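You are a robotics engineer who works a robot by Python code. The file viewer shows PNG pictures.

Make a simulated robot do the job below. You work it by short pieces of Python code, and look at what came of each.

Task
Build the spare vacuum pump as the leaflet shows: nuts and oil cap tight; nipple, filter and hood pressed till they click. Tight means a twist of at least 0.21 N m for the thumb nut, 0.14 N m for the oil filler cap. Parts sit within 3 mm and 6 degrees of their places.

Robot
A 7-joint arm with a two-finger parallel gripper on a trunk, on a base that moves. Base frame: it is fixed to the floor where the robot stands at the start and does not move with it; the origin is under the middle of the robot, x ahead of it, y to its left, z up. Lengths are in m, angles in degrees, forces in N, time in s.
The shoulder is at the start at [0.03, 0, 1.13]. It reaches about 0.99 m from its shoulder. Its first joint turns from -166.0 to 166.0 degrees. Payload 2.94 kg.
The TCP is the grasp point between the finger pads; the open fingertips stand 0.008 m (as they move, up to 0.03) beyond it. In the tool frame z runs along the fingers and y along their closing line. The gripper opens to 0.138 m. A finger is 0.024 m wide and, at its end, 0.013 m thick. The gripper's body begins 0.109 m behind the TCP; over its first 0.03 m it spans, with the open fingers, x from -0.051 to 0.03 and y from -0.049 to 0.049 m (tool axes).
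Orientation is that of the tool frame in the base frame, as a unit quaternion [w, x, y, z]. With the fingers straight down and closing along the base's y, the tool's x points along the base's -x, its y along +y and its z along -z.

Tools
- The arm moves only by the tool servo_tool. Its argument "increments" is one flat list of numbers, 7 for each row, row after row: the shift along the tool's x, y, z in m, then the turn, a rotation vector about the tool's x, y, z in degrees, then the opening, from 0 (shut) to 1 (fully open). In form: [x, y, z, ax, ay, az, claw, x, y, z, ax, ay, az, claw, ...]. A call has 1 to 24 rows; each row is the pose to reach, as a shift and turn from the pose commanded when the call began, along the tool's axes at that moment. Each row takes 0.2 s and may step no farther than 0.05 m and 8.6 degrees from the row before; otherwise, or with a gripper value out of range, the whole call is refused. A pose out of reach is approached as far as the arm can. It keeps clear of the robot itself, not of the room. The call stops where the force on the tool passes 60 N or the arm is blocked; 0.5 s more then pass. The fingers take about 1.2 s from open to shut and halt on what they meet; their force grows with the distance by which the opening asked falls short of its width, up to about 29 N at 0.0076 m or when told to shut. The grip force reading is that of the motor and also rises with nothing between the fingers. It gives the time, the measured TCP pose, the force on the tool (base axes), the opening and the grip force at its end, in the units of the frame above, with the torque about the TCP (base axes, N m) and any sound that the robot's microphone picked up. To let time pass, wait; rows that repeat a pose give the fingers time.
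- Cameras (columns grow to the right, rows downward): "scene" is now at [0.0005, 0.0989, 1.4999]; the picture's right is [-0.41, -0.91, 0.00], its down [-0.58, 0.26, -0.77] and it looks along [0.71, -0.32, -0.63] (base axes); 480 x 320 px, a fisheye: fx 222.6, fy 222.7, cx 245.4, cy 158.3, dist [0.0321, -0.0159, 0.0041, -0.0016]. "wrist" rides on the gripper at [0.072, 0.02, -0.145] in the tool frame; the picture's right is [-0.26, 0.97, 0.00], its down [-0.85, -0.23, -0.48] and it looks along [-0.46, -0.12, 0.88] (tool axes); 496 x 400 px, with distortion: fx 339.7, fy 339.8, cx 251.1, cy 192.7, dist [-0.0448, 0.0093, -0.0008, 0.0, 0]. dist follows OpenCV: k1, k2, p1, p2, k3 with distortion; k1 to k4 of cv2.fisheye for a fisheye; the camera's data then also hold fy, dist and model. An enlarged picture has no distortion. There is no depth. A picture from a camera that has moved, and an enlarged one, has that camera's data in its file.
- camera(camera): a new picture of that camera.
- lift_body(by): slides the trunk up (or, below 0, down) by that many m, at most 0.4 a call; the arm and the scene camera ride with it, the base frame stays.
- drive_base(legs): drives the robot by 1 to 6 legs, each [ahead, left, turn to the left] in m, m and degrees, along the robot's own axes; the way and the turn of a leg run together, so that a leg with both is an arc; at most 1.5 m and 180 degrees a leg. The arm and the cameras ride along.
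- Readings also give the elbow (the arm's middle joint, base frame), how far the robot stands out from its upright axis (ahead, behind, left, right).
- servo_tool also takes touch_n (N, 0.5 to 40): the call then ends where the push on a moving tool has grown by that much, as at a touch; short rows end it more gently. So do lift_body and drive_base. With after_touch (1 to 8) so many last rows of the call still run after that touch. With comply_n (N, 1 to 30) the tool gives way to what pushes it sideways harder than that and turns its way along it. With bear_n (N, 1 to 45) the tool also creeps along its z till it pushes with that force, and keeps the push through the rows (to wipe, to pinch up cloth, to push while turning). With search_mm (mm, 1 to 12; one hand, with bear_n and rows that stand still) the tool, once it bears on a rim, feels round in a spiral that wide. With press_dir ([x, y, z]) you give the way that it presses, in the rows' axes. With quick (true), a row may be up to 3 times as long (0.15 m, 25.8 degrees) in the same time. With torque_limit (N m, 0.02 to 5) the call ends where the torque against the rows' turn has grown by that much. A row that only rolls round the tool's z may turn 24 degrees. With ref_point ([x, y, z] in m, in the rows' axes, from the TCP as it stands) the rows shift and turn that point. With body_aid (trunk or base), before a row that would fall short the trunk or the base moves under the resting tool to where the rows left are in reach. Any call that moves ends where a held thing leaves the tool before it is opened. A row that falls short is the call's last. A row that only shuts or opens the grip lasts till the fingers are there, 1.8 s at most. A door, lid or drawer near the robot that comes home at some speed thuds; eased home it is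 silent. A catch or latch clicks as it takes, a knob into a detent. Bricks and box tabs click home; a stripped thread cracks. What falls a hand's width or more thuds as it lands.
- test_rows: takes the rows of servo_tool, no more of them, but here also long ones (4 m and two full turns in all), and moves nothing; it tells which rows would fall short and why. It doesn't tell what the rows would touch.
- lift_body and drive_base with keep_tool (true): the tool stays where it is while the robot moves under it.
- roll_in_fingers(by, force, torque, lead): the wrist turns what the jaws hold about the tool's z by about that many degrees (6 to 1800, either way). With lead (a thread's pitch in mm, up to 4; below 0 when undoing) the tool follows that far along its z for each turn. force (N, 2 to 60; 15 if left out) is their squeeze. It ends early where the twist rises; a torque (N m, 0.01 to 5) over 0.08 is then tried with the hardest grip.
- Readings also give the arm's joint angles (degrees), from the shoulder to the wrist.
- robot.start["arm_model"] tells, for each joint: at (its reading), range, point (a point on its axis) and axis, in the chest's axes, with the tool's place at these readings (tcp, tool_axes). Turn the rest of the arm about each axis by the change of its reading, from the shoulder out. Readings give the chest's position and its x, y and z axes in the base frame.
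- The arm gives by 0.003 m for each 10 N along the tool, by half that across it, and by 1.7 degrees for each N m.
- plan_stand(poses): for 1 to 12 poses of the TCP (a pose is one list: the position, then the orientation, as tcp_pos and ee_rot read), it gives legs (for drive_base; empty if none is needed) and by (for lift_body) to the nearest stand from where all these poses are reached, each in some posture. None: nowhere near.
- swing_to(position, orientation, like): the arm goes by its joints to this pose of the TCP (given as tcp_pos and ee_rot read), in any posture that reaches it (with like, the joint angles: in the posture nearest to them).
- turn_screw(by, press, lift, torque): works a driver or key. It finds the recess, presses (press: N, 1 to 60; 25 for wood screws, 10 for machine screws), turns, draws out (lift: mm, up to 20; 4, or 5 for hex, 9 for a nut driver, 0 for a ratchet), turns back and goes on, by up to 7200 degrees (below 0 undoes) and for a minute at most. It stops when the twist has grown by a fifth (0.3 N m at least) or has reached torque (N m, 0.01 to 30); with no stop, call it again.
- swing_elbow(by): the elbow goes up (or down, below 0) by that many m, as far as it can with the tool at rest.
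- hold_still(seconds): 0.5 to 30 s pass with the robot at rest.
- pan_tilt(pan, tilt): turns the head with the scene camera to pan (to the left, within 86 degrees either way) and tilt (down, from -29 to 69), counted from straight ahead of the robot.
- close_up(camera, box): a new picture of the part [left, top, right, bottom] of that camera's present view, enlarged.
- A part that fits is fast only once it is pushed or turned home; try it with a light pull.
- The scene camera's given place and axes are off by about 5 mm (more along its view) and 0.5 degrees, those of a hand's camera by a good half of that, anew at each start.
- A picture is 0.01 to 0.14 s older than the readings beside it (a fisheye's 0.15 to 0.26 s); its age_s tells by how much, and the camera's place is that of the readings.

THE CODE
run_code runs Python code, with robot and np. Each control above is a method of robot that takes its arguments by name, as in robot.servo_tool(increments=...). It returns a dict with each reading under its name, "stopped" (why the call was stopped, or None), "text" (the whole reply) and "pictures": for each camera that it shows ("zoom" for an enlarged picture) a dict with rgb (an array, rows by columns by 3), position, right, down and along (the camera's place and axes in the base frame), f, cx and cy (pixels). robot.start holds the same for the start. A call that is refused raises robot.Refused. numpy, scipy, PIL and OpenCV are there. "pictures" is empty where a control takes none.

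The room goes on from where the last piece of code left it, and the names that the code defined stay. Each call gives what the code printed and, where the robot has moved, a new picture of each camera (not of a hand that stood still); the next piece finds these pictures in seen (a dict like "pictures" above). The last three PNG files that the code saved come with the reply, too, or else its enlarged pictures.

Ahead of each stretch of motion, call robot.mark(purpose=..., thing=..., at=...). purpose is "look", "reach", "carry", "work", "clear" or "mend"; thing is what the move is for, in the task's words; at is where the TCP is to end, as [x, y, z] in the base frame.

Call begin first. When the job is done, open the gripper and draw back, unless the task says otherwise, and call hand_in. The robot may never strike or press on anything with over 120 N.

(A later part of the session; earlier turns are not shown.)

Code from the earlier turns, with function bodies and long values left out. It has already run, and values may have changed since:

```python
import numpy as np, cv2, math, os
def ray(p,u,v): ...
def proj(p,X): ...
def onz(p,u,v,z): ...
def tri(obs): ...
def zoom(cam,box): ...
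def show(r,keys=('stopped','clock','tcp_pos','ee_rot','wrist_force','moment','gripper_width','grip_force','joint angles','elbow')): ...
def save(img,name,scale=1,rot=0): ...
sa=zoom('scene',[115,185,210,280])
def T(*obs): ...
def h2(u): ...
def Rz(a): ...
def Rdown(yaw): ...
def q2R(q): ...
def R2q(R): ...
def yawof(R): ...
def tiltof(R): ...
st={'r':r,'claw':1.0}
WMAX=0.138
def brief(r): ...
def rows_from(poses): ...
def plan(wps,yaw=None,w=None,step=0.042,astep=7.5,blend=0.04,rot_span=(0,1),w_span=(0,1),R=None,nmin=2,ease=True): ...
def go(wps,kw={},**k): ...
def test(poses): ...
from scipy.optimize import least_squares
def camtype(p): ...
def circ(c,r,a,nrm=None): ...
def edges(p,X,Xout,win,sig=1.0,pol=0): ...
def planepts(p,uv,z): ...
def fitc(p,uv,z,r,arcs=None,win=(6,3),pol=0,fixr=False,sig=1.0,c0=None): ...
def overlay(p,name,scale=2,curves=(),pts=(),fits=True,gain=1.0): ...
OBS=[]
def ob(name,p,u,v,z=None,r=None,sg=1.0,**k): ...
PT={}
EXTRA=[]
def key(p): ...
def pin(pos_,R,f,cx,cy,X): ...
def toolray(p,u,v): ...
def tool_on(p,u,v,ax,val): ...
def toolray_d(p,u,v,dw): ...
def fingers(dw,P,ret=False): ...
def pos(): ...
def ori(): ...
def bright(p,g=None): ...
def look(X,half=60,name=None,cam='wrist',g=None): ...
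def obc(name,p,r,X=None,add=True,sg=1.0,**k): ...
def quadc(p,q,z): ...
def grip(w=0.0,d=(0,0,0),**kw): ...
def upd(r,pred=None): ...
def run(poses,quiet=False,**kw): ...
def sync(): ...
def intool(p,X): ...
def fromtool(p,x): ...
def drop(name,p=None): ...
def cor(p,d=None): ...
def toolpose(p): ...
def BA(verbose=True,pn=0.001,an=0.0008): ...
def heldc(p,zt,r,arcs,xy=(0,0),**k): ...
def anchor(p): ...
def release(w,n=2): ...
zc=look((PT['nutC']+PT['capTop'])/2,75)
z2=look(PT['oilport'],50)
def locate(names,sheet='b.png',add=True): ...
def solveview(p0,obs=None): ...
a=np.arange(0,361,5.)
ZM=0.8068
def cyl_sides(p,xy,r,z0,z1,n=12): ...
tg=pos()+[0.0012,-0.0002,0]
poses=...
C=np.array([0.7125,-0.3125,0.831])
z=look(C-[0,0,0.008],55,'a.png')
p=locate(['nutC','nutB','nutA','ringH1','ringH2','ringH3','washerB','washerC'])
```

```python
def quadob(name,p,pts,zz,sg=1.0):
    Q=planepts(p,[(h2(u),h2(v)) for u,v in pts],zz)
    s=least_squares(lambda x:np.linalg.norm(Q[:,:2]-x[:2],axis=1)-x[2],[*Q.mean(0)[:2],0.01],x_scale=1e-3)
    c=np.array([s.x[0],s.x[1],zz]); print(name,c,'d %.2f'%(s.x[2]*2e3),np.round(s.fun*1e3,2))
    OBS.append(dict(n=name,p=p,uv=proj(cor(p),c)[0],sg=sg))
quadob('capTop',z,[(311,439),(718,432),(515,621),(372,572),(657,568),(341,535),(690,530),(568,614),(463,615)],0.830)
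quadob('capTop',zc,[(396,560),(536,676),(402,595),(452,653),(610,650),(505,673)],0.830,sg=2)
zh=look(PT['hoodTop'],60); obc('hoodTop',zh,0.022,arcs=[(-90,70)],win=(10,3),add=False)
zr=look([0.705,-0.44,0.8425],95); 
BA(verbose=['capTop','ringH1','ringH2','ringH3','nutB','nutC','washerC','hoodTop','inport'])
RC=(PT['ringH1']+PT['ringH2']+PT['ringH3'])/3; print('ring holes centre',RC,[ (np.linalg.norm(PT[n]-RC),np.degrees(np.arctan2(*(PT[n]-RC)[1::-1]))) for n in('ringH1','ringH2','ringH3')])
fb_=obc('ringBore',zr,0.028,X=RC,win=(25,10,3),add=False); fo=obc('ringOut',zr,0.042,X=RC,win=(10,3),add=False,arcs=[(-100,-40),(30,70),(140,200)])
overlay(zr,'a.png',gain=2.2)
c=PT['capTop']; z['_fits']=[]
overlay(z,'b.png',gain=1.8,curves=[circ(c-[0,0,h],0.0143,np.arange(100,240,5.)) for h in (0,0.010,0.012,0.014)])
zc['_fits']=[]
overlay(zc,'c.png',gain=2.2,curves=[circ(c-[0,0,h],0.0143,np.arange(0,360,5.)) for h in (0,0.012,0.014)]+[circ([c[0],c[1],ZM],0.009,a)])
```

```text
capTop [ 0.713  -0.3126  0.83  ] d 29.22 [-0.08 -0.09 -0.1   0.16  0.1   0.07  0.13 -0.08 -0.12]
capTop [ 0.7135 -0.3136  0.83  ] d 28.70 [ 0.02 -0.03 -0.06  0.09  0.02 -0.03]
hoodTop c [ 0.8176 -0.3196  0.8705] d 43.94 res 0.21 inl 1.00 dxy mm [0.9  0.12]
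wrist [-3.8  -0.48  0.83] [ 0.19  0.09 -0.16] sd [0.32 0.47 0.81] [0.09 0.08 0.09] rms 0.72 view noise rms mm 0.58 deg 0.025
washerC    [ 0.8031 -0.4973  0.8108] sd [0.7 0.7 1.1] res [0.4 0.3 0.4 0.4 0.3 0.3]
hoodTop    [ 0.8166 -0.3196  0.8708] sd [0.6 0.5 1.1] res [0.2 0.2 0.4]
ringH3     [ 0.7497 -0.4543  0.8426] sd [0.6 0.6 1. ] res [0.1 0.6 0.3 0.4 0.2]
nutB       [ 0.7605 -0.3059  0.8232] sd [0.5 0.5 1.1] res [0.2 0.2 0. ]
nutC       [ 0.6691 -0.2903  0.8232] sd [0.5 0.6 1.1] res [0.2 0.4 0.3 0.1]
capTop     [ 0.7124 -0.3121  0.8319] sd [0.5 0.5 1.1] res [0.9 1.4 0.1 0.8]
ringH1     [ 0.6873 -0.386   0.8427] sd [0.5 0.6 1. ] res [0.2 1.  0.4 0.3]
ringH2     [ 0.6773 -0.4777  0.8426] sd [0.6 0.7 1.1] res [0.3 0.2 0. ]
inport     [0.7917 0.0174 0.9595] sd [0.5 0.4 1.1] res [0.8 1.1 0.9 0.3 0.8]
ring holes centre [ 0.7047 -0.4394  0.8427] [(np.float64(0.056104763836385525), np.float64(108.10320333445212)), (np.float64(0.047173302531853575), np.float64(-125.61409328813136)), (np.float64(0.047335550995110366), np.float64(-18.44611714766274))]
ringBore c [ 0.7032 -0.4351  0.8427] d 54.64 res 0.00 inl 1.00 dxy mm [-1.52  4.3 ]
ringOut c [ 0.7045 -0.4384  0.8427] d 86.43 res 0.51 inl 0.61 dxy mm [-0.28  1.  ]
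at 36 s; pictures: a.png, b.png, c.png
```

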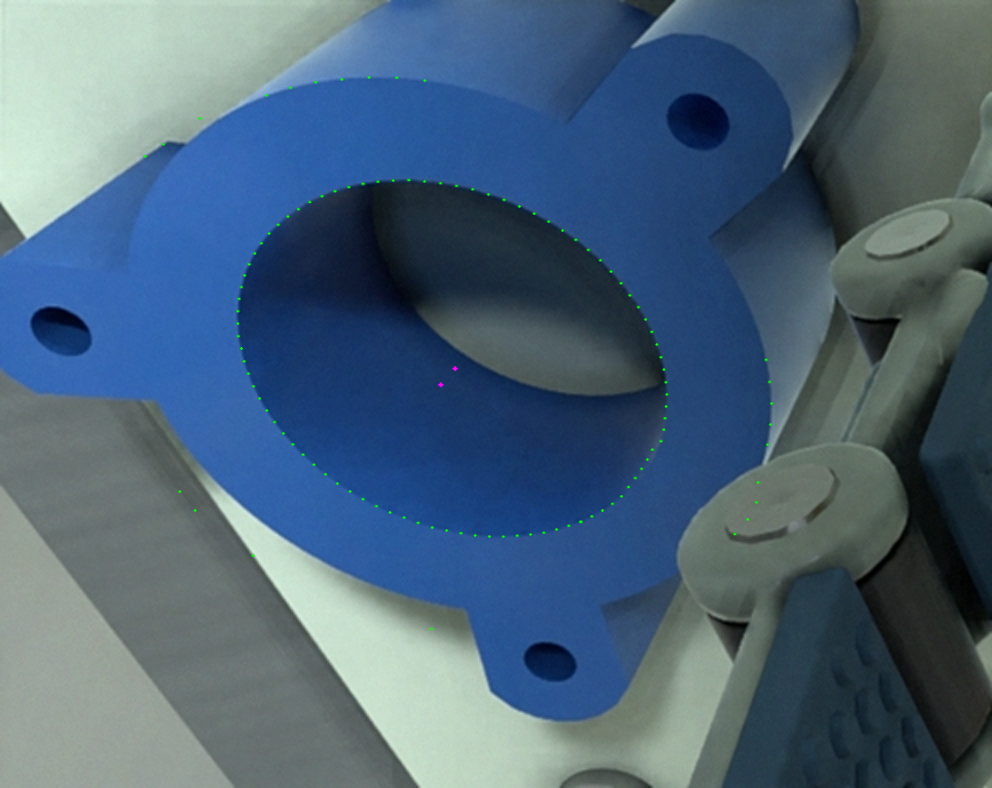

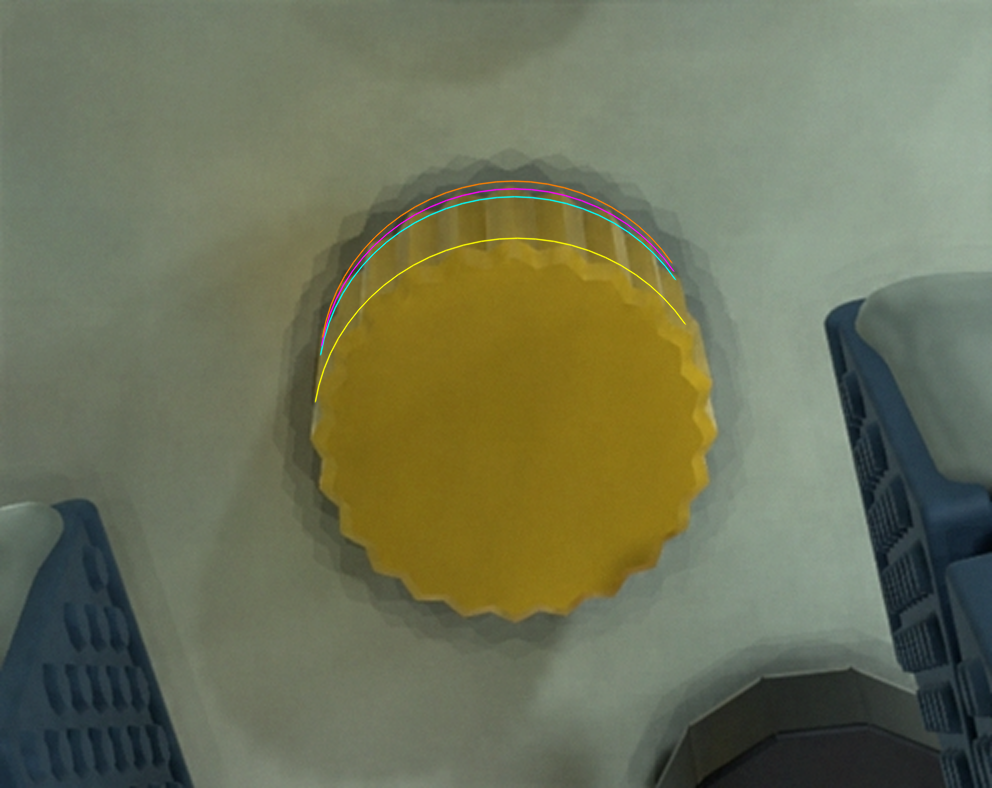

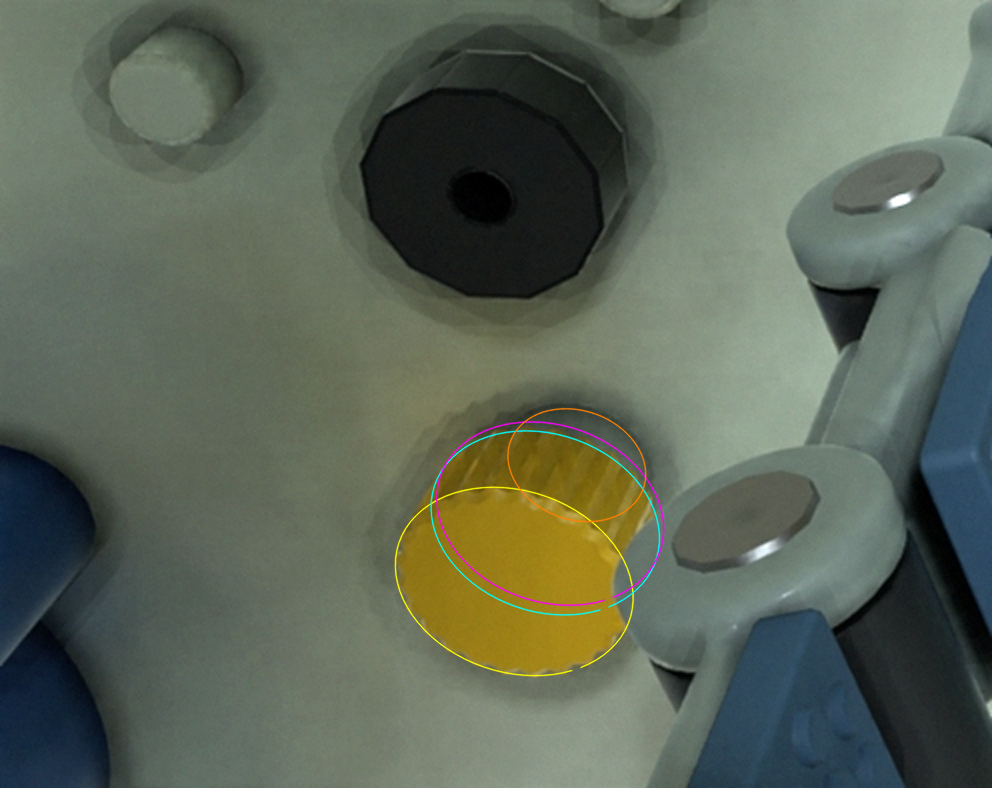

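```python
anchor(z); C=PT['capTop']
robot.mark(purpose='reach',thing='oil filler cap',at=[C[0],C[1],0.851])
r=go([[C[0],C[1],0.851]],yaw=-10,w=0.038,step=0.02)
p=locate(['nutC','nutB','nutA','ringH1','ringH2','ringH3','washerC'],sheet=None)
print(intool(p,C)*1e3)
```

```text
t 36.4 stop: None | pos [0.712, -0.3125, 0.8516] yaw -10.0 tilt [-0.22  0.13] | F [0.2, -0.4, 0.6] M [0.0, -0.02, -0.01] | w 0.0375 g 0.1 | q [3.0, 36.7, -28.8, 117.9, 31.5, 33.3, -54.1] el [0.6039, -0.126, 1.4007]
   >> joints allow a turn about the tool's z of: [250.0, -200.0]
   nutC d 6.63 inl 0.99 dxy [-0.95 -0.31] 
   nutB d 6.68 inl 1.00 dxy [-1.16 -0.06] 
nutA out of view
   ringH1 d 7.49 inl 1.00 dxy [-0.72 -0.02] 
ringH2 out of view
   ringH3 d 7.48 inl 1.00 dxy [-0.67  0.33] 
   washerC d 7.09 inl 1.00 dxy [-0.76  0.46] 
view: tool [ 0.7133 -0.3125  0.8513] yaw -9.94 tilt [-0.21 -0.04] corr mm [ 0.56  0.73 -0.12] sd [0.1  0.1  0.09] res [1.  0.4 0.6 1.2 0.3]
[ 0.8582  0.2147 19.424 ]
at 36 s; pictures: scene, wrist, 208_zoom.png, 210_zoom.png, 212_zoom.png
```

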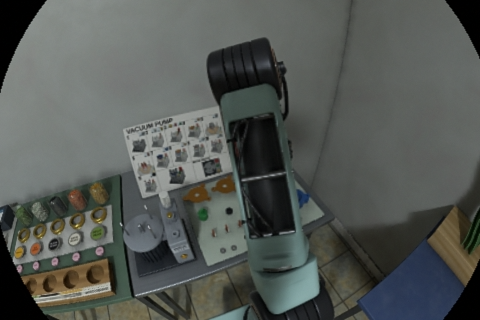

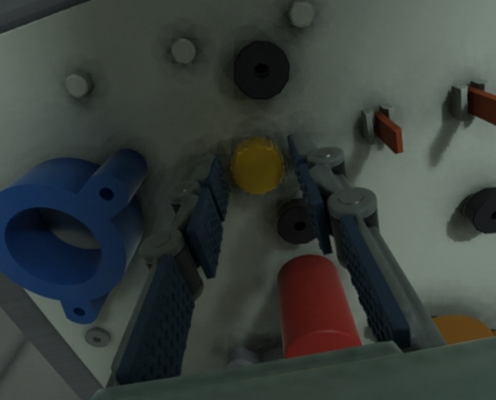

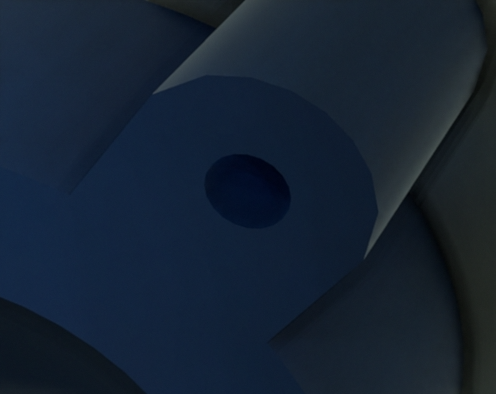

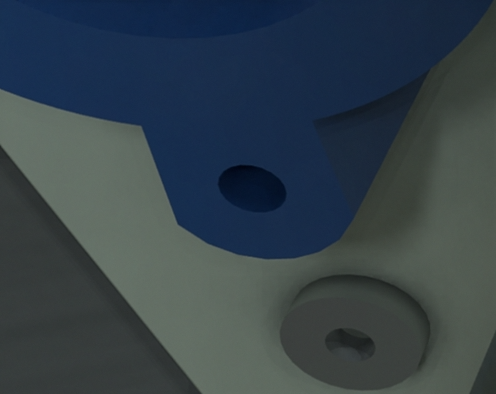

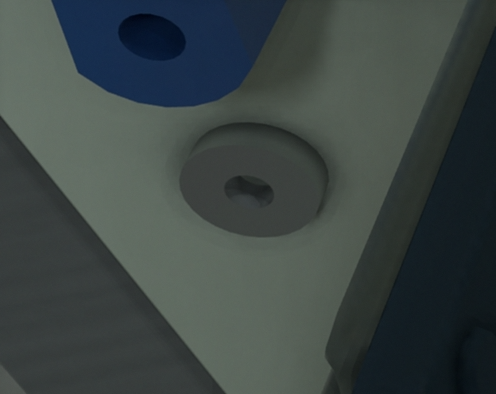

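```python
anchor(p); tg=np.array([C[0],C[1],pos()[2]])
r=run([(tg,ori(),0.034/WMAX),(tg,ori(),0.034/WMAX),(tg,ori(),0)])
zcap=look(C-[0,0,0.005],55,'a.png')
p=locate(['nutC','nutB','ringH1','ringH3','washerC'],sheet=None)
zt_top=toolpose(p)[0][2]-C[2]
ft,xt=heldc(zcap,zt_top,0.014,[(-60,40),(120,220)],win=(8,5))
overlay(zcap,'a.png',gain=2.2)
anchor(p); O_=PT['oilport']
pl=plan([[C[0],C[1],0.95],[0.725,-0.06,1.04],[O_[0],O_[1],1.02]],yaw=110,blend=[0.06,0.05],rot_span=(0.08,0.95))
print(len(pl)); test(pl)
```

```text
t 37.3 stop: None | pos [0.7118, -0.3121, 0.8514] yaw -10.0 tilt [-0.22  0.13] | F [-0.7, -0.5, -0.4] M [-0.03, 0.02, 0.05] | w 0.0279 g 28.6 | q [3.0, 36.6, -28.8, 118.0, 31.5, 33.2, -54.1] el [0.6039, -0.126, 1.4007]
   >> mean force: [-0.22, -0.02, -0.15]
   >> joints allow a turn about the tool's z of: [250.0, -200.0]
   nutC d 6.60 inl 0.97 dxy [-0.66 -0.52] 
   nutB d 6.45 inl 0.96 dxy [-1.22 -0.4 ] 
   ringH1 d 7.46 inl 1.00 dxy [-0.5   0.03] 
   ringH3 d 7.45 inl 1.00 dxy [-0.72  0.69] 
   washerC d 7.07 inl 1.00 dxy [-1.05  0.95] 
view: tool [ 0.7128 -0.3118  0.8517] yaw -9.93 tilt [-0.18 -0.04] corr mm [ 0.69  0.53 -0.85] sd [0.1  0.11 0.11] res [1.4 1.7 1.3 1.8 1. ]
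held: tool xyz mm [ 0.18  0.07 19.8 ] d 27.95 res 1.43 inl 0.38
21
every row is in reach
at 37 s; pictures: scene, wrist, a.png
```

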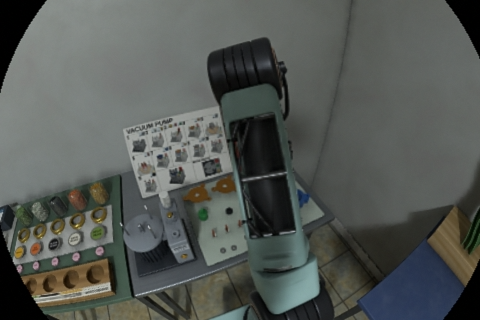

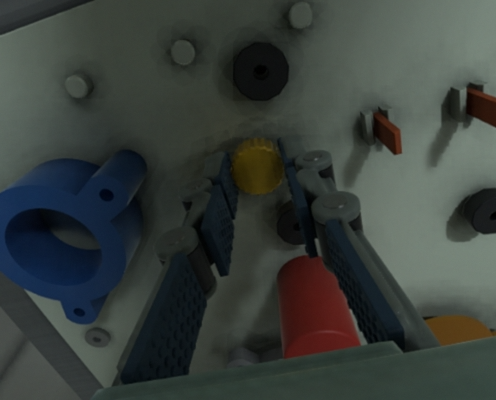

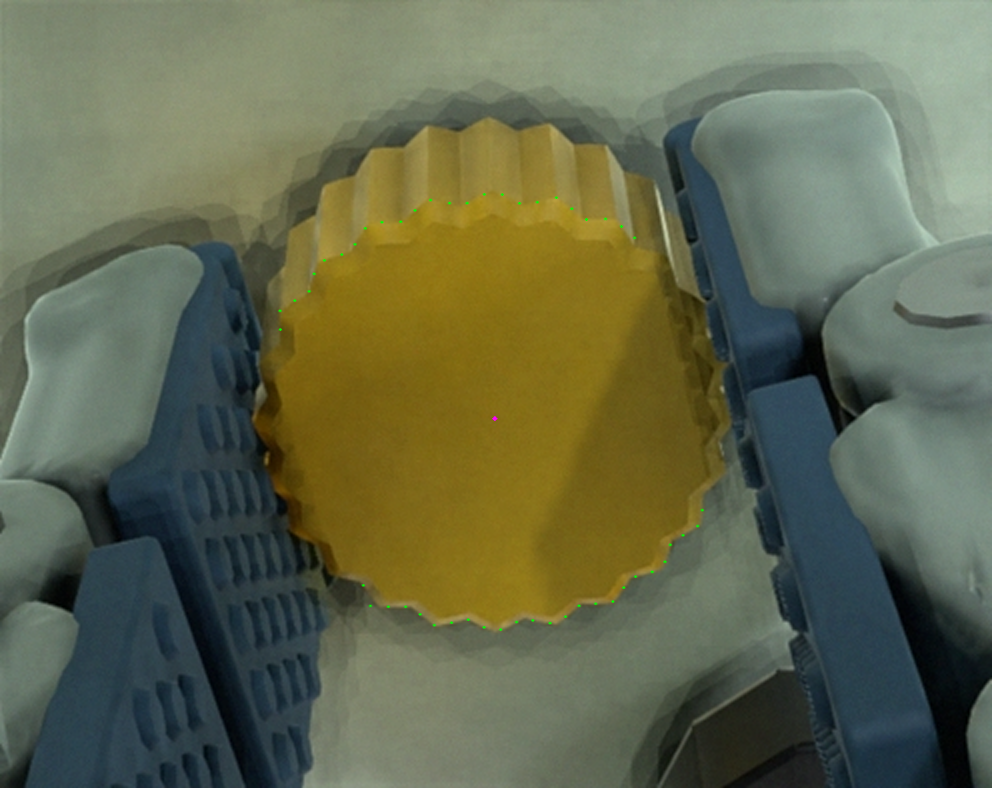

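```python
robot.mark(purpose='carry',thing='oil filler cap',at=[O_[0],O_[1],1.02])
r=run(pl)
z=look(O_+[0,0,0.012],65,'a.png')
```

```text
t 42.0 stop: None | pos [0.7294, 0.0293, 1.0204] yaw 110.0 tilt [ 0.03 -0.16] | F [-0.2, 0.2, -0.1] M [0.01, -0.02, 0.0] | w 0.0279 g 29.1 | q [-27.9, 5.7, -4.4, 123.1, 0.3, 51.1, -96.6] el [0.4412, -0.0367, 1.4821]
   >> joints allow a turn about the tool's z of: [270.0, -70.0]
at 42 s; pictures: scene, wrist, a.png
```

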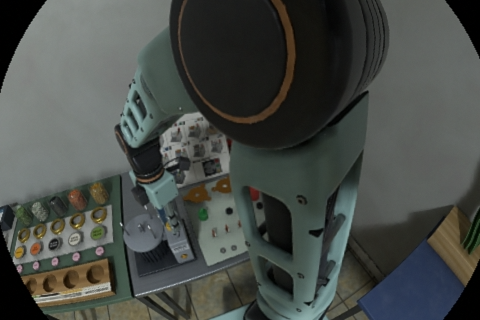

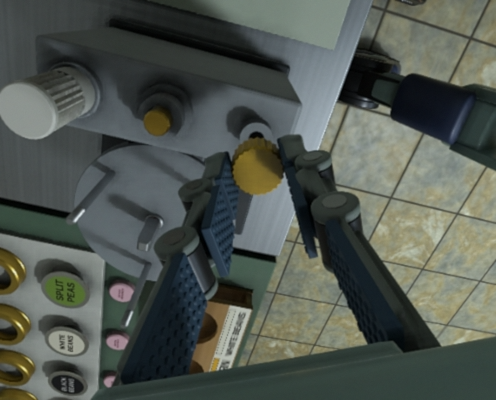

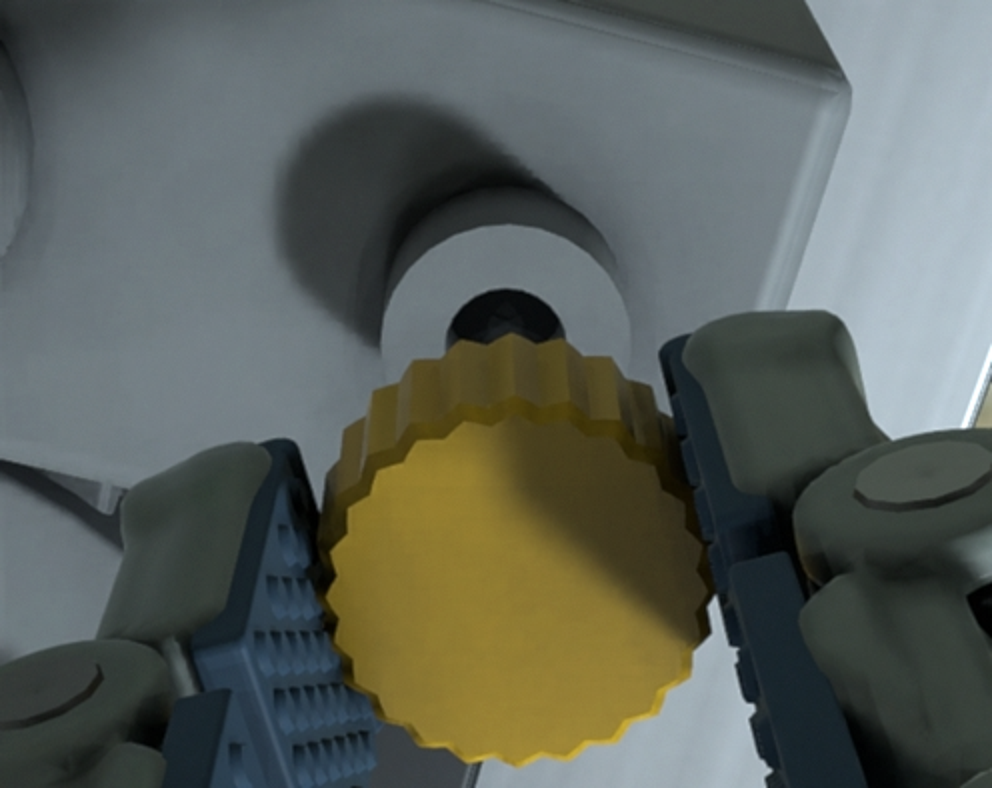

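```python
f1=obc('oilport',z,0.0053,win=(14,3),arcs=[(225,345)],fixr=True,add=False)
f2=obc('oilport',z,0.011,win=(14,3),arcs=[(200,370)],add=True)
f3=obc('oilport',z2 if False else OBS[[i for i,o in enumerate(OBS) if o['n']=='oilport'][2]]['p'],0.011,win=(6,3),add=False)
za=look(PT['stud2top'],42); zb=look([0.8171,0.1634,0.9947],42); zc2=look(PT['shaftTop'],42)
zm=look(PT['matFL'],42)
im=np.vstack([np.hstack([bright(za),bright(zb)]),np.hstack([bright(zc2),bright(zm)])]); save(im,'a.png')
zs=look(pos()-[0,0,0.04],18,'b.png',cam='scene')
```

```text
oilport c [0.7295 0.0276 0.9514] d 10.60 res 0.01 inl 1.00 dxy mm [-1.2  -0.11]
oilport c [0.7295 0.0275 0.9514] d 21.80 res 0.04 inl 1.00 dxy mm [-1.16 -0.16]
oilport c [0.7307 0.0277 0.9514] d 21.90 res 0.13 inl 0.96 dxy mm [-0. -0.]
at 42 s; pictures: a.png, b.png
```

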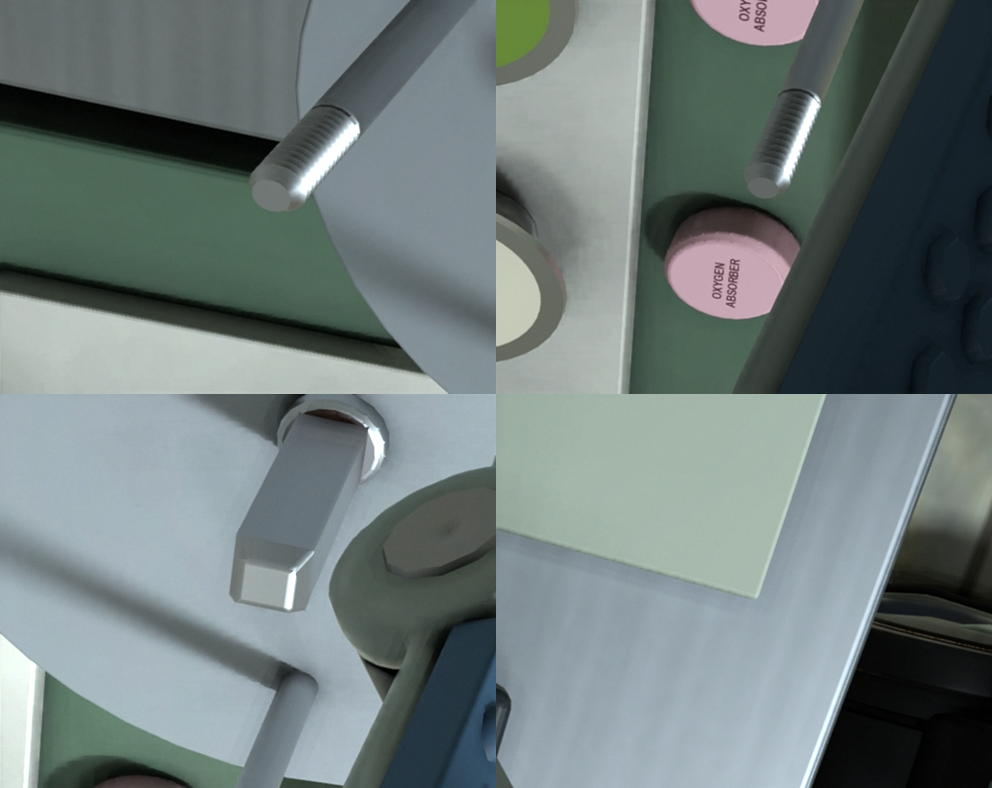

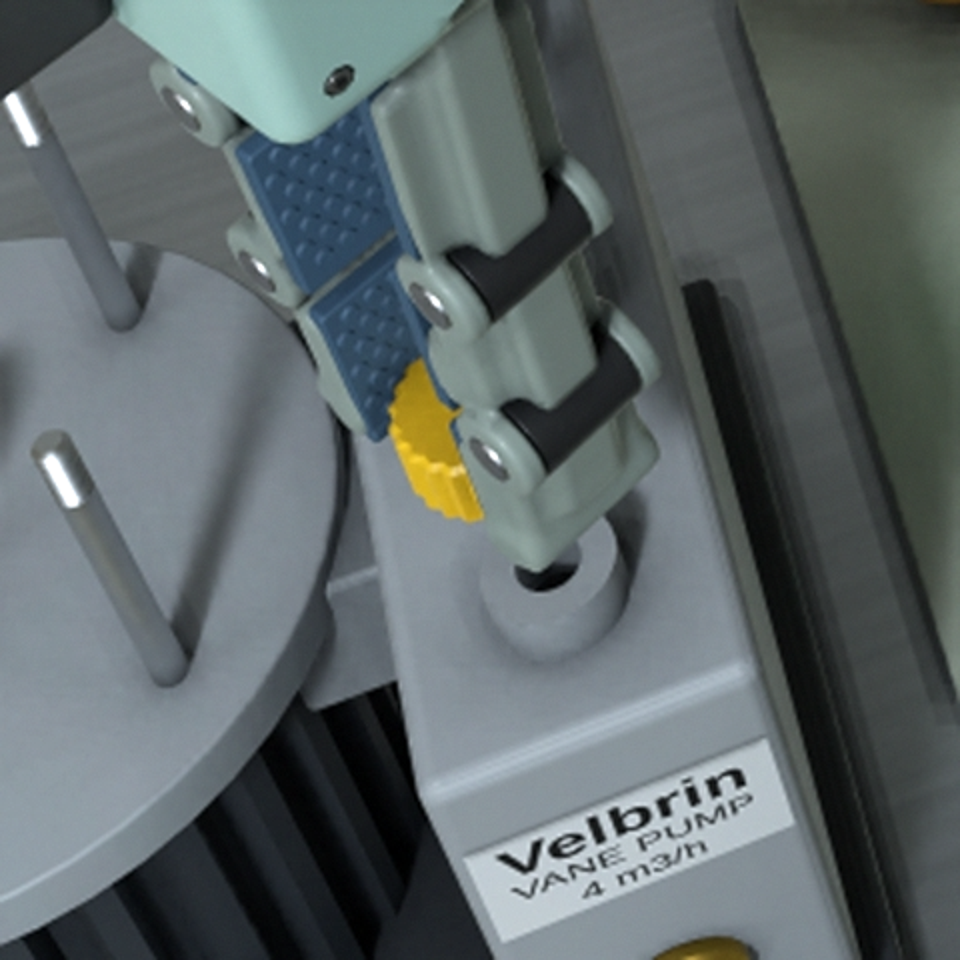

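```python
def ob1(name,p,u,v,sg=1.0): OBS.append(dict(n=name,p=p,uv=np.array([u,v],float),sg=sg))
ob1('stud2top',za,270.5,194.5); ob1('stud3top',zb,763-496,186); ob1('shaftTop',zc2,267,585-394); ob1('matFL',zm,759-496,597-394,sg=2)
ob('stud3top',sa,160,354,sg=2); ob('stud1top',zs,50,444,sg=1.5)
PT['stud3top']=np.array([0.8171,0.1634,0.9947])
# studs are upright
def upright(dw,P):
    return np.concatenate([(P[f'stud{i}top']-P[f'stud{i}bot'])[:2]/0.0003 for i in(1,2,3)])
EXTRA[:]=[fingers,upright]
BA(verbose=['oilport','inport','stud1top','stud2top','stud3top','stud1bot','shaftTop','matFL','capTop','washerA'])
print(toolpose(z)[0],pos())
z['_fits']=[]
ft,xt=heldc(z,zt_top,0.014,[(60,160),(240,340)],win=(8,5))
ft0,xt0=heldc(zcap,zt_top,0.014,[(-60,40),(120,220)],win=(8,5))
print(ft['c']-PT['oilport']); overlay(z,'a.png',gain=1.8)
```

```text
wrist [-3.66 -0.35  0.72] [ 0.25  0.04 -0.19] sd [0.27 0.42 0.79] [0.06 0.06 0.07] rms 0.78 view noise rms mm 0.59 deg 0.031
matFL      [ 0.6569 -0.021   0.806 ] sd [0.5 0.5 1.6] res [2.1 1.8 0.4]
washerA    [ 0.6783 -0.0919  0.8107] sd [0.4 0.4 1. ] res [0.4 0.4 0.3 0.3 0.2 0.2 0.1]
capTop     [ 0.7121 -0.3124  0.8318] sd [0.5 0.4 1.1] res [0.8 1.5 0.1 0.8]
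stud1top   [0.7648 0.0869 0.994 ] sd [0.5 0.5 1. ] res [0.5 1.5 0.2 0.3 1.4]
stud1bot   [0.765  0.0871 0.9244] sd [0.6 0.5 1.2] res [1.4 0.9]
shaftTop   [0.8081 0.1162 0.9594] sd [0.6 0.5 1. ] res [2.6 0.9 0.6 1.1 1.8]
inport     [0.7915 0.0174 0.9593] sd [0.5 0.4 1. ] res [0.8 0.8 1.1 0.3 0.9]
oilport    [0.7304 0.0277 0.9509] sd [0.5 0.4 1. ] res [0.4 1.5 0.5 0.4 0.2 0.9]
stud2top   [0.8398 0.0743 0.9941] sd [0.6 0.5 1. ] res [0.9 2.1 0.1 0.2 0.2 0.2 0.6]
stud3top   [0.8162 0.1633 0.9941] sd [0.6 0.7 1. ] res [0.1 0.3]
[0.73   0.0286 1.0205] [0.7301 0.0285 1.0202]
held: tool xyz mm [-0.33  0.12 19.8 ] d 26.91 res 1.28 inl 0.48
held: tool xyz mm [ 0.24  0.06 19.8 ] d 27.98 res 1.32 inl 0.38
[-0.0006  0.0011  0.0498]
at 42 s; pictures: a.png
```

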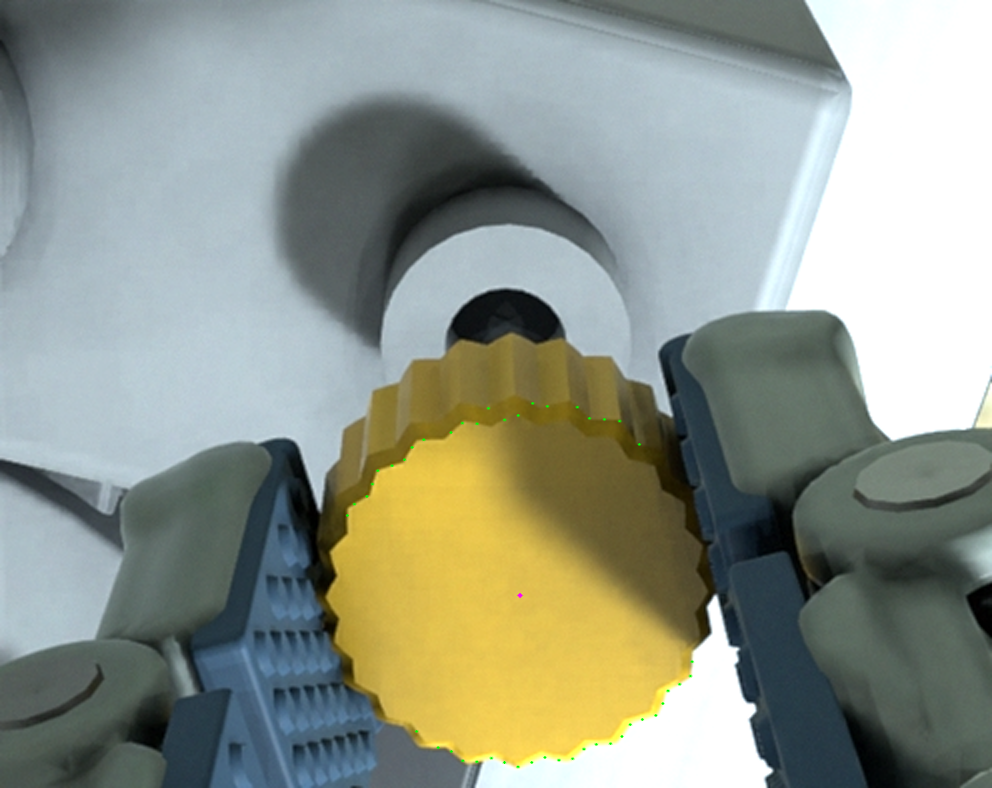

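```python
anchor(z); O_=PT['oilport']
r=go([[O_[0],O_[1],1.000]],yaw=110,step=0.015)
r=go([[O_[0],O_[1],0.982]],step=0.003,ease=False,kw=dict(touch_n=3))
z=look(O_+[0,0,0.012],65,'a.png')
p=locate(['stud2top','stud3top','stud1top'])
```

```text
t 42.7 stop: None | pos [0.7282, 0.0288, 0.9987] yaw 109.8 tilt [ 0.35 -0.1 ] | F [-0.7, -0.1, 0.0] M [-0.03, 0.0, 0.01] | w 0.0279 g 28.9 | q [-27.6, 7.7, -4.3, 124.7, 0.6, 47.4, -96.9] el [0.4559, -0.0308, 1.4799]
   >> joints allow a turn about the tool's z of: [330.0, -70.0]
t 44.2 stop: stopped in row 5: the force on the tool changed by as much as was asked; the commanded pose now lies on the row's line, as far along as the tool got | pos [0.7294, 0.0302, 0.9883] yaw 109.8 tilt [ 0.09 -0.07] | F [-2.1, 1.9, 0.3] M [0.03, 0.04, 0.03] | w 0.0279 g 28.5 | q [-27.3, 9.0, -4.1, 125.2, 0.8, 45.9, -97.2] el [0.4606, -0.031, 1.4791]
   >> joints allow a turn about the tool's z of: [280.0, -80.0]
   >> stopped in row 5: the force on the tool changed by as much as was asked; the commanded pose now lies on the row's line, as far along as the tool got
   stud2top d 3.95 inl 0.99 dxy [-1.69 -0.25] 
   stud3top d 3.94 inl 0.94 dxy [-1.49 -0.82] 
   stud1top d 3.52 inl 0.83 dxy [ 0.94 -0.06] REJECTED
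view: tool [0.7305 0.028  0.9889] yaw 109.86 tilt [ 0.12 -0.01] corr mm [-0.97 -0.12 -1.1 ] sd [0.18 0.13 0.25] res [0.3 0.3]
at 44 s; pictures: scene, wrist, a.png, b.png
```

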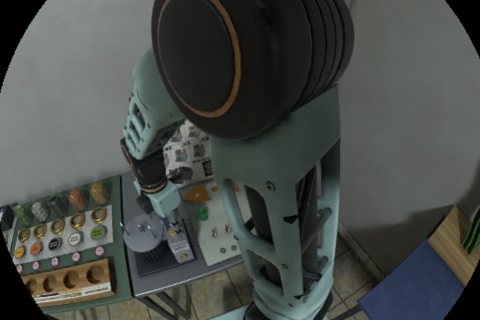

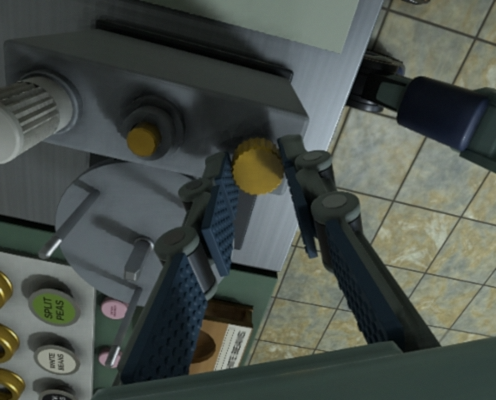

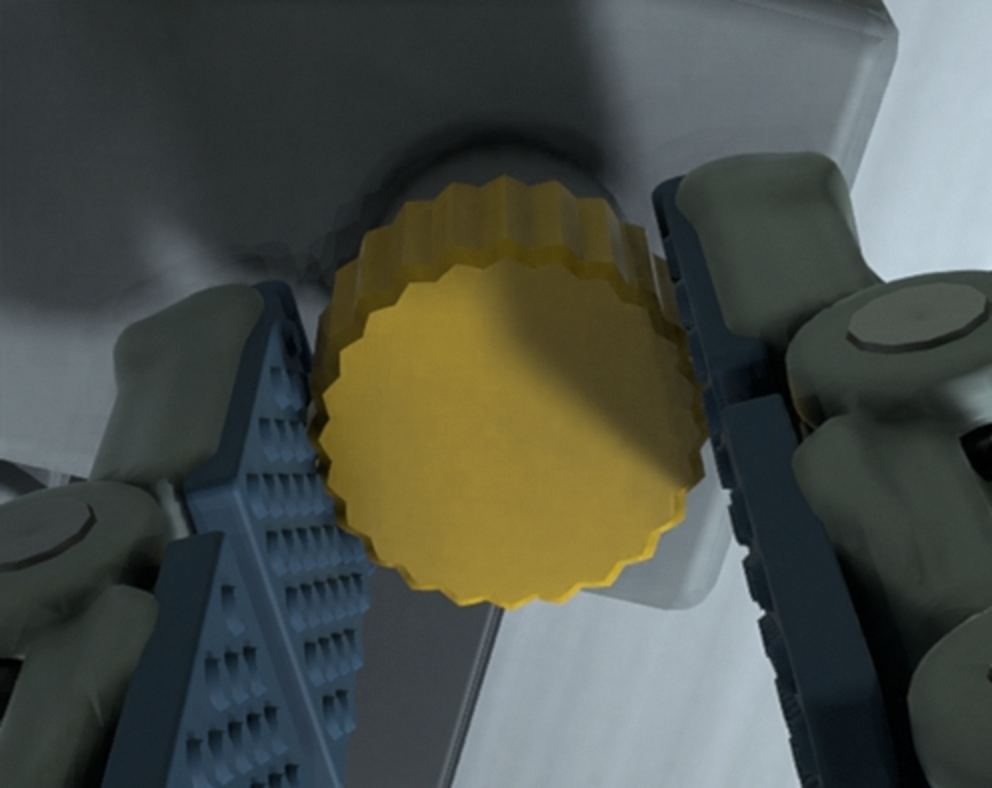

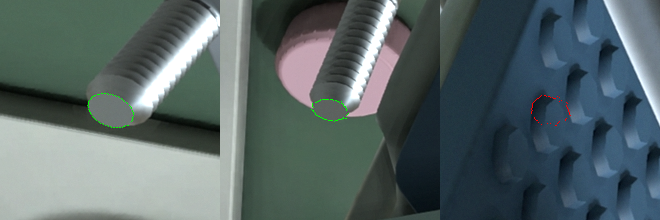

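```python
anchor(p)
def twist(deg,step=15,dz=0.0,claw=0.0,**kw):
    n=int(math.ceil(abs(deg)/step)); rows=[]
    for k in range(1,n+1): rows+=[0,0,dz*k/n,0,0,deg*k/n,claw]
    r=robot.servo_tool(increments=rows,**kw); st['claw']=claw; upd(r); brief(r); return r
robot.mark(purpose='work',thing='oil filler cap',at=[O_[0],O_[1],0.984])
r=twist(255,step=15,bear_n=4,torque_limit=0.15)
z=look(O_+[0,0,0.012],65,'a.png')
p=locate(['stud2top','stud3top','stud1top','washerA','washerB','nutA'])
```

```text
t 48.1 stop: None | pos [0.73, 0.029, 0.9869] yaw -145.4 tilt [0. 0.] | F [-4.5, 1.4, 3.2] M [-0.02, 0.01, 0.06] | w 0.0279 g 28.7 | q [-50.7, 10.3, -29.5, 125.2, 7.0, 46.0, 152.0] el [0.4558, -0.0062, 1.4819]
   >> joints allow a turn about the tool's z of: [20.0, -330.0]
stud2top out of view
stud3top out of view
   stud1top d 3.96 inl 1.00 dxy [-0.51  0.21] 
   washerA d 7.03 inl 1.00 dxy [-2.26  1.07] 
   washerB d 7.04 inl 1.00 dxy [-2.65  1.15] 
nutA out of view
view: tool [0.7304 0.0276 0.989 ] yaw -145.17 tilt [ 0.21 -0.07] corr mm [ 0.61  0.8  -1.5 ] sd [0.43 0.45 0.61] res [1.1 0.8 2.9]
at 48 s; pictures: scene, wrist, a.png, b.png
```

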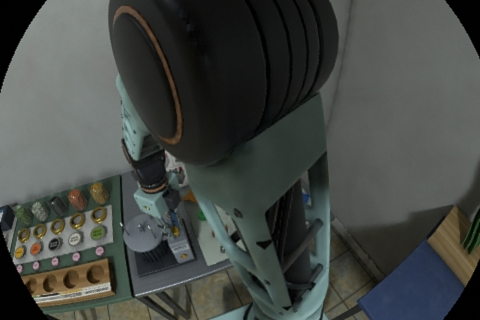

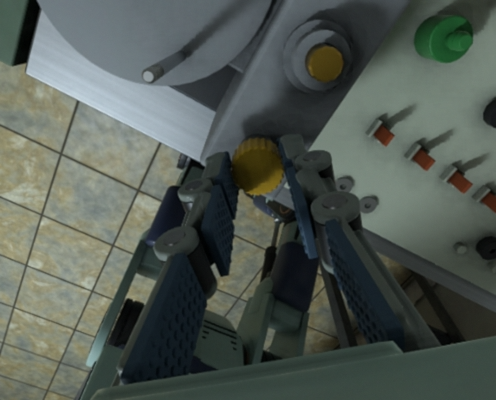

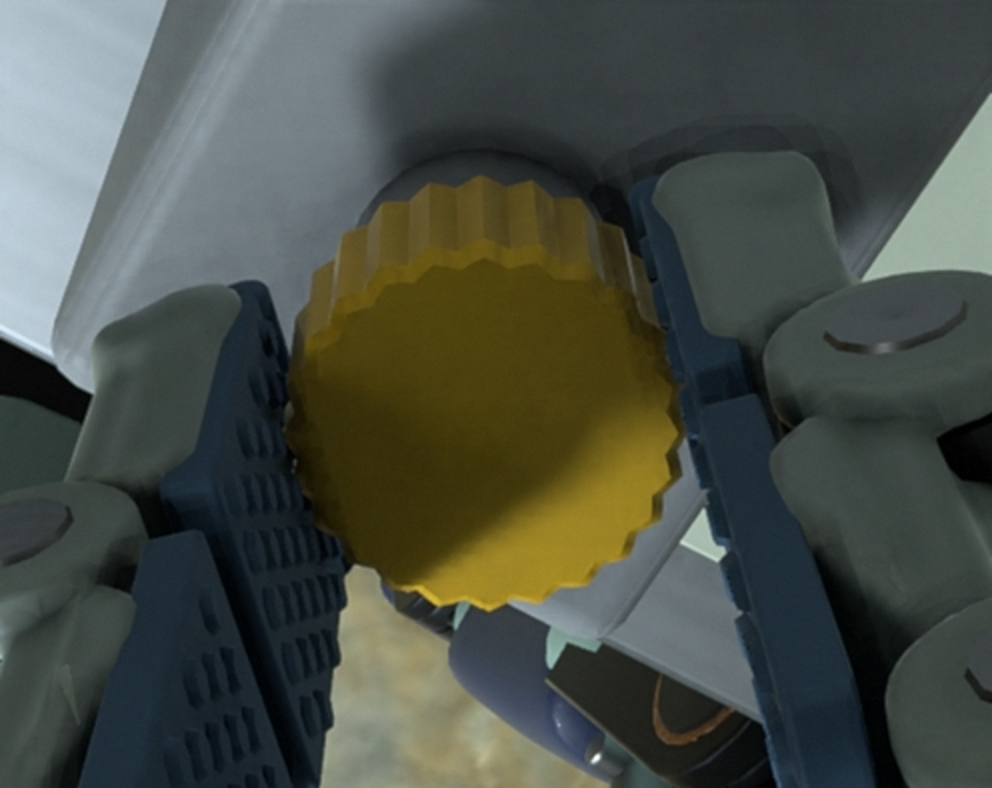

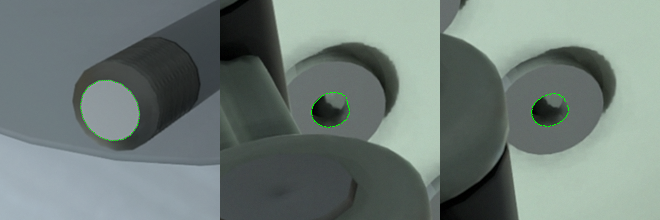

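```python
r=robot.roll_in_fingers(by=1440,force=15,torque=0.2,lead=1.5); upd(r); brief(r)
z=look(O_+[0,0,0.012],65,'a.png')
```

```text
t 108.0 stop: the twist at the wrist rose to the torque asked for | pos [0.7299, 0.0273, 0.9829] yaw -10.4 tilt [ 0.11 -0.01] | F [1.2, 0.7, -0.8] M [0.01, 0.0, 0.0] | w 0.042 g 0.0 | q [-20.5, 9.5, 3.1, 125.6, -0.8, 44.8, 24.6] el [0.4672, -0.0362, 1.4791]
   >> mean force: [0.06, -0.05, -0.08]
   >> fingers rolled: 800.0
   >> strokes: 7
   >> stopped: the twist at the wrist rose to the torque asked for
at 108 s; pictures: scene, wrist, a.png
```

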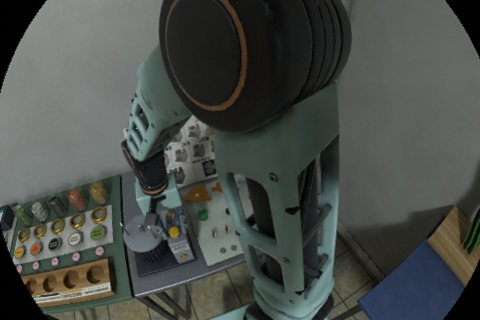

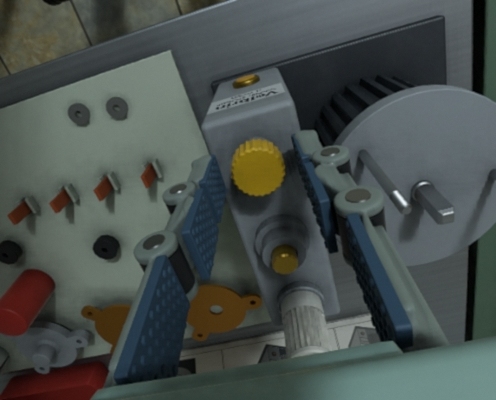

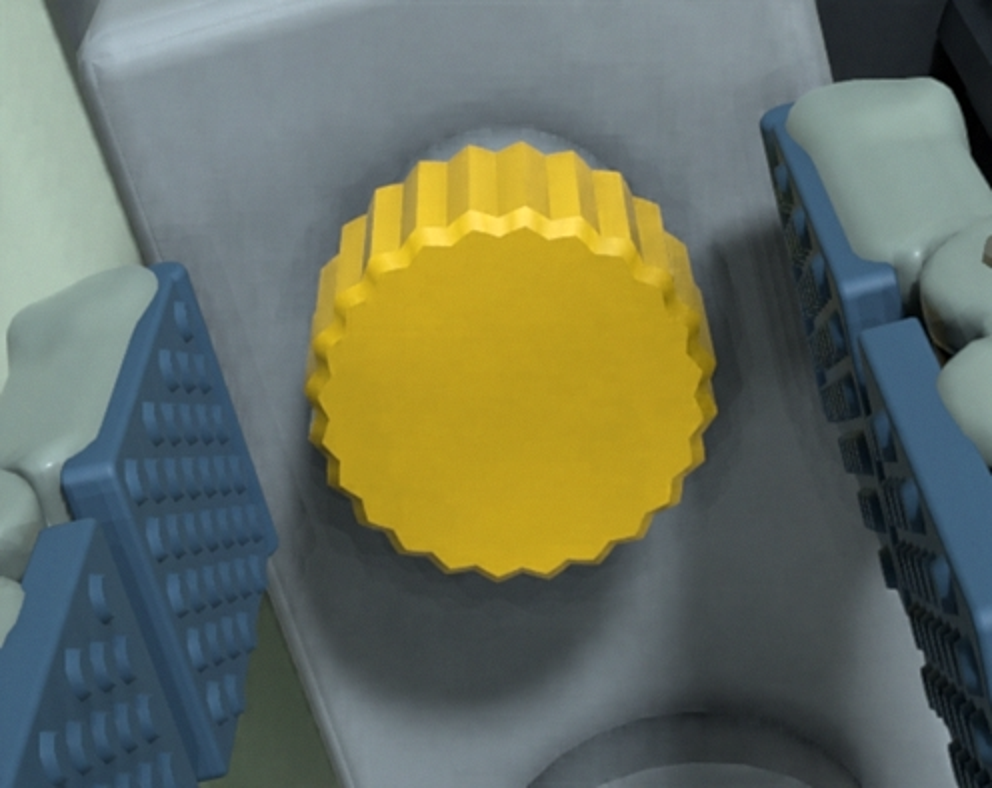

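```python
p=locate(['stud1top','washerA','washerB','nutA','nutB','coverH3'])
pts=[(307,441),(718,410),(497,581),(549,579),(446,572),(600,563),(398,552),(645,538),(356,522),(680,503),(325,484),(705,459)]
for zz in(0.962,0.963,0.964,0.965):
    Q=planepts(z,[(h2(u),h2(v)) for u,v in pts],zz)
    s=least_squares(lambda x:np.linalg.norm(Q[:,:2]-x[:2],axis=1)-x[2],[*Q.mean(0)[:2],0.01],x_scale=1e-3); print(zz,(s.x[:2]-PT['oilport'][:2])*1e3,s.x[2]*2e3)
zp=look(PT['pAC'],70,'a.png')
```

```text
stud1top d 3.98 inl 0.99 dxy [0.24 1.12] 
   washerA d 7.16 inl 1.00 dxy [0.1  0.96] 
   washerB d 7.14 inl 1.00 dxy [0.06 0.95] 
   nutA d 6.59 inl 0.90 dxy [0.18 0.75] 
nutB out of view
   coverH3 d 7.47 inl 1.00 dxy [0.27 0.45] 
view: tool [0.7298 0.0278 0.9839] yaw -10.50 tilt [ 0.26 -0.05] corr mm [-1.01  0.31  0.42] sd [0.15 0.09 0.14] res [0.1 0.4 0.3 0.2 0.7]
0.962 [ 0.814  -0.4996] 29.66952954515096
0.963 [ 0.3845 -0.32  ] 29.489790429132974
0.964 [-0.0451 -0.1404] 29.310051313082198
0.965 [-0.4746  0.0392] 29.13031219706224
at 108 s; pictures: b.png, a.png
```

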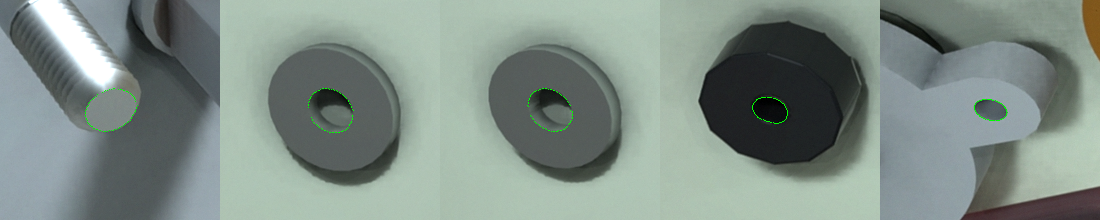

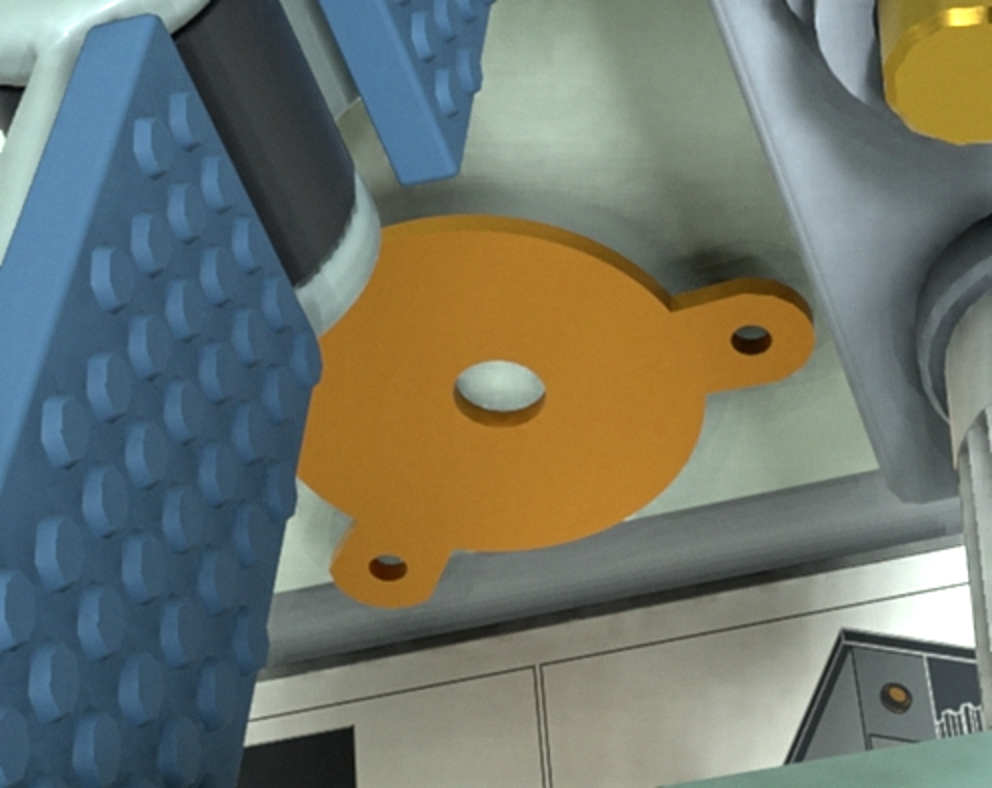

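```python
anchor(p); st['claw']=0.042/WMAX
ob('pAH3',zp,751,340);ob('pAH2',zp,387,568);ob('pAC',zp,500,394)
H=PT['hoodTop']
robot.mark(purpose='reach',thing='hood',at=[H[0],H[1],0.875])
p0=pos()
r=go([[p0[0],p0[1],1.03],[H[0],H[1]+0.01,0.99],[H[0],H[1],0.915]],yaw=-10,w=0.062,w_span=(0.15,0.7),blend=[0.025,0.06])
z=look(H,70); f=obc('hoodTop',z,0.022,arcs=[(-100,80)],win=(10,3),add=False); overlay(z,'a.png',gain=2)
p=locate(['nutB','coverH1','coverH3','ringH3','washerC','nutA'])
```

```text
t 111.2 stop: None | pos [0.8136, -0.3197, 0.9159] yaw -10.4 tilt [0.02 0.23] | F [-0.2, -0.2, -0.3] M [-0.05, -0.01, 0.01] | w 0.0621 g 0.1 | q [14.5, 35.7, -8.9, 98.1, 7.4, 46.9, -26.5] el [0.5894, -0.1612, 1.4038]
   >> joints allow a turn about the tool's z of: [240.0, -190.0]
hoodTop c [ 0.8162 -0.3192  0.8707] d 44.59 res 0.10 inl 1.00 dxy mm [-0.23  0.48]
   nutB d 6.08 inl 0.94 dxy [-0.9   0.91] REJECTED
   coverH1 d 7.61 inl 0.85 dxy [-1.1  1.7] 
   coverH3 d 7.48 inl 1.00 dxy [0.25 0.15] 
   ringH3 d 7.51 inl 1.00 dxy [-0.7   0.03] 
   washerC d 7.11 inl 1.00 dxy [-0.56 -0.22] 
   nutA d 6.76 inl 1.00 dxy [0.17 0.41] 
view: tool [ 0.8143 -0.3212  0.9153] yaw -10.31 tilt [0.06 0.21] corr mm [-0.29  0.2   0.63] sd [0.23 0.14 0.1 ] res [18.7  2.3  2.   1.1  2.7]
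at 111 s; pictures: scene, wrist, a.png, b.png
```

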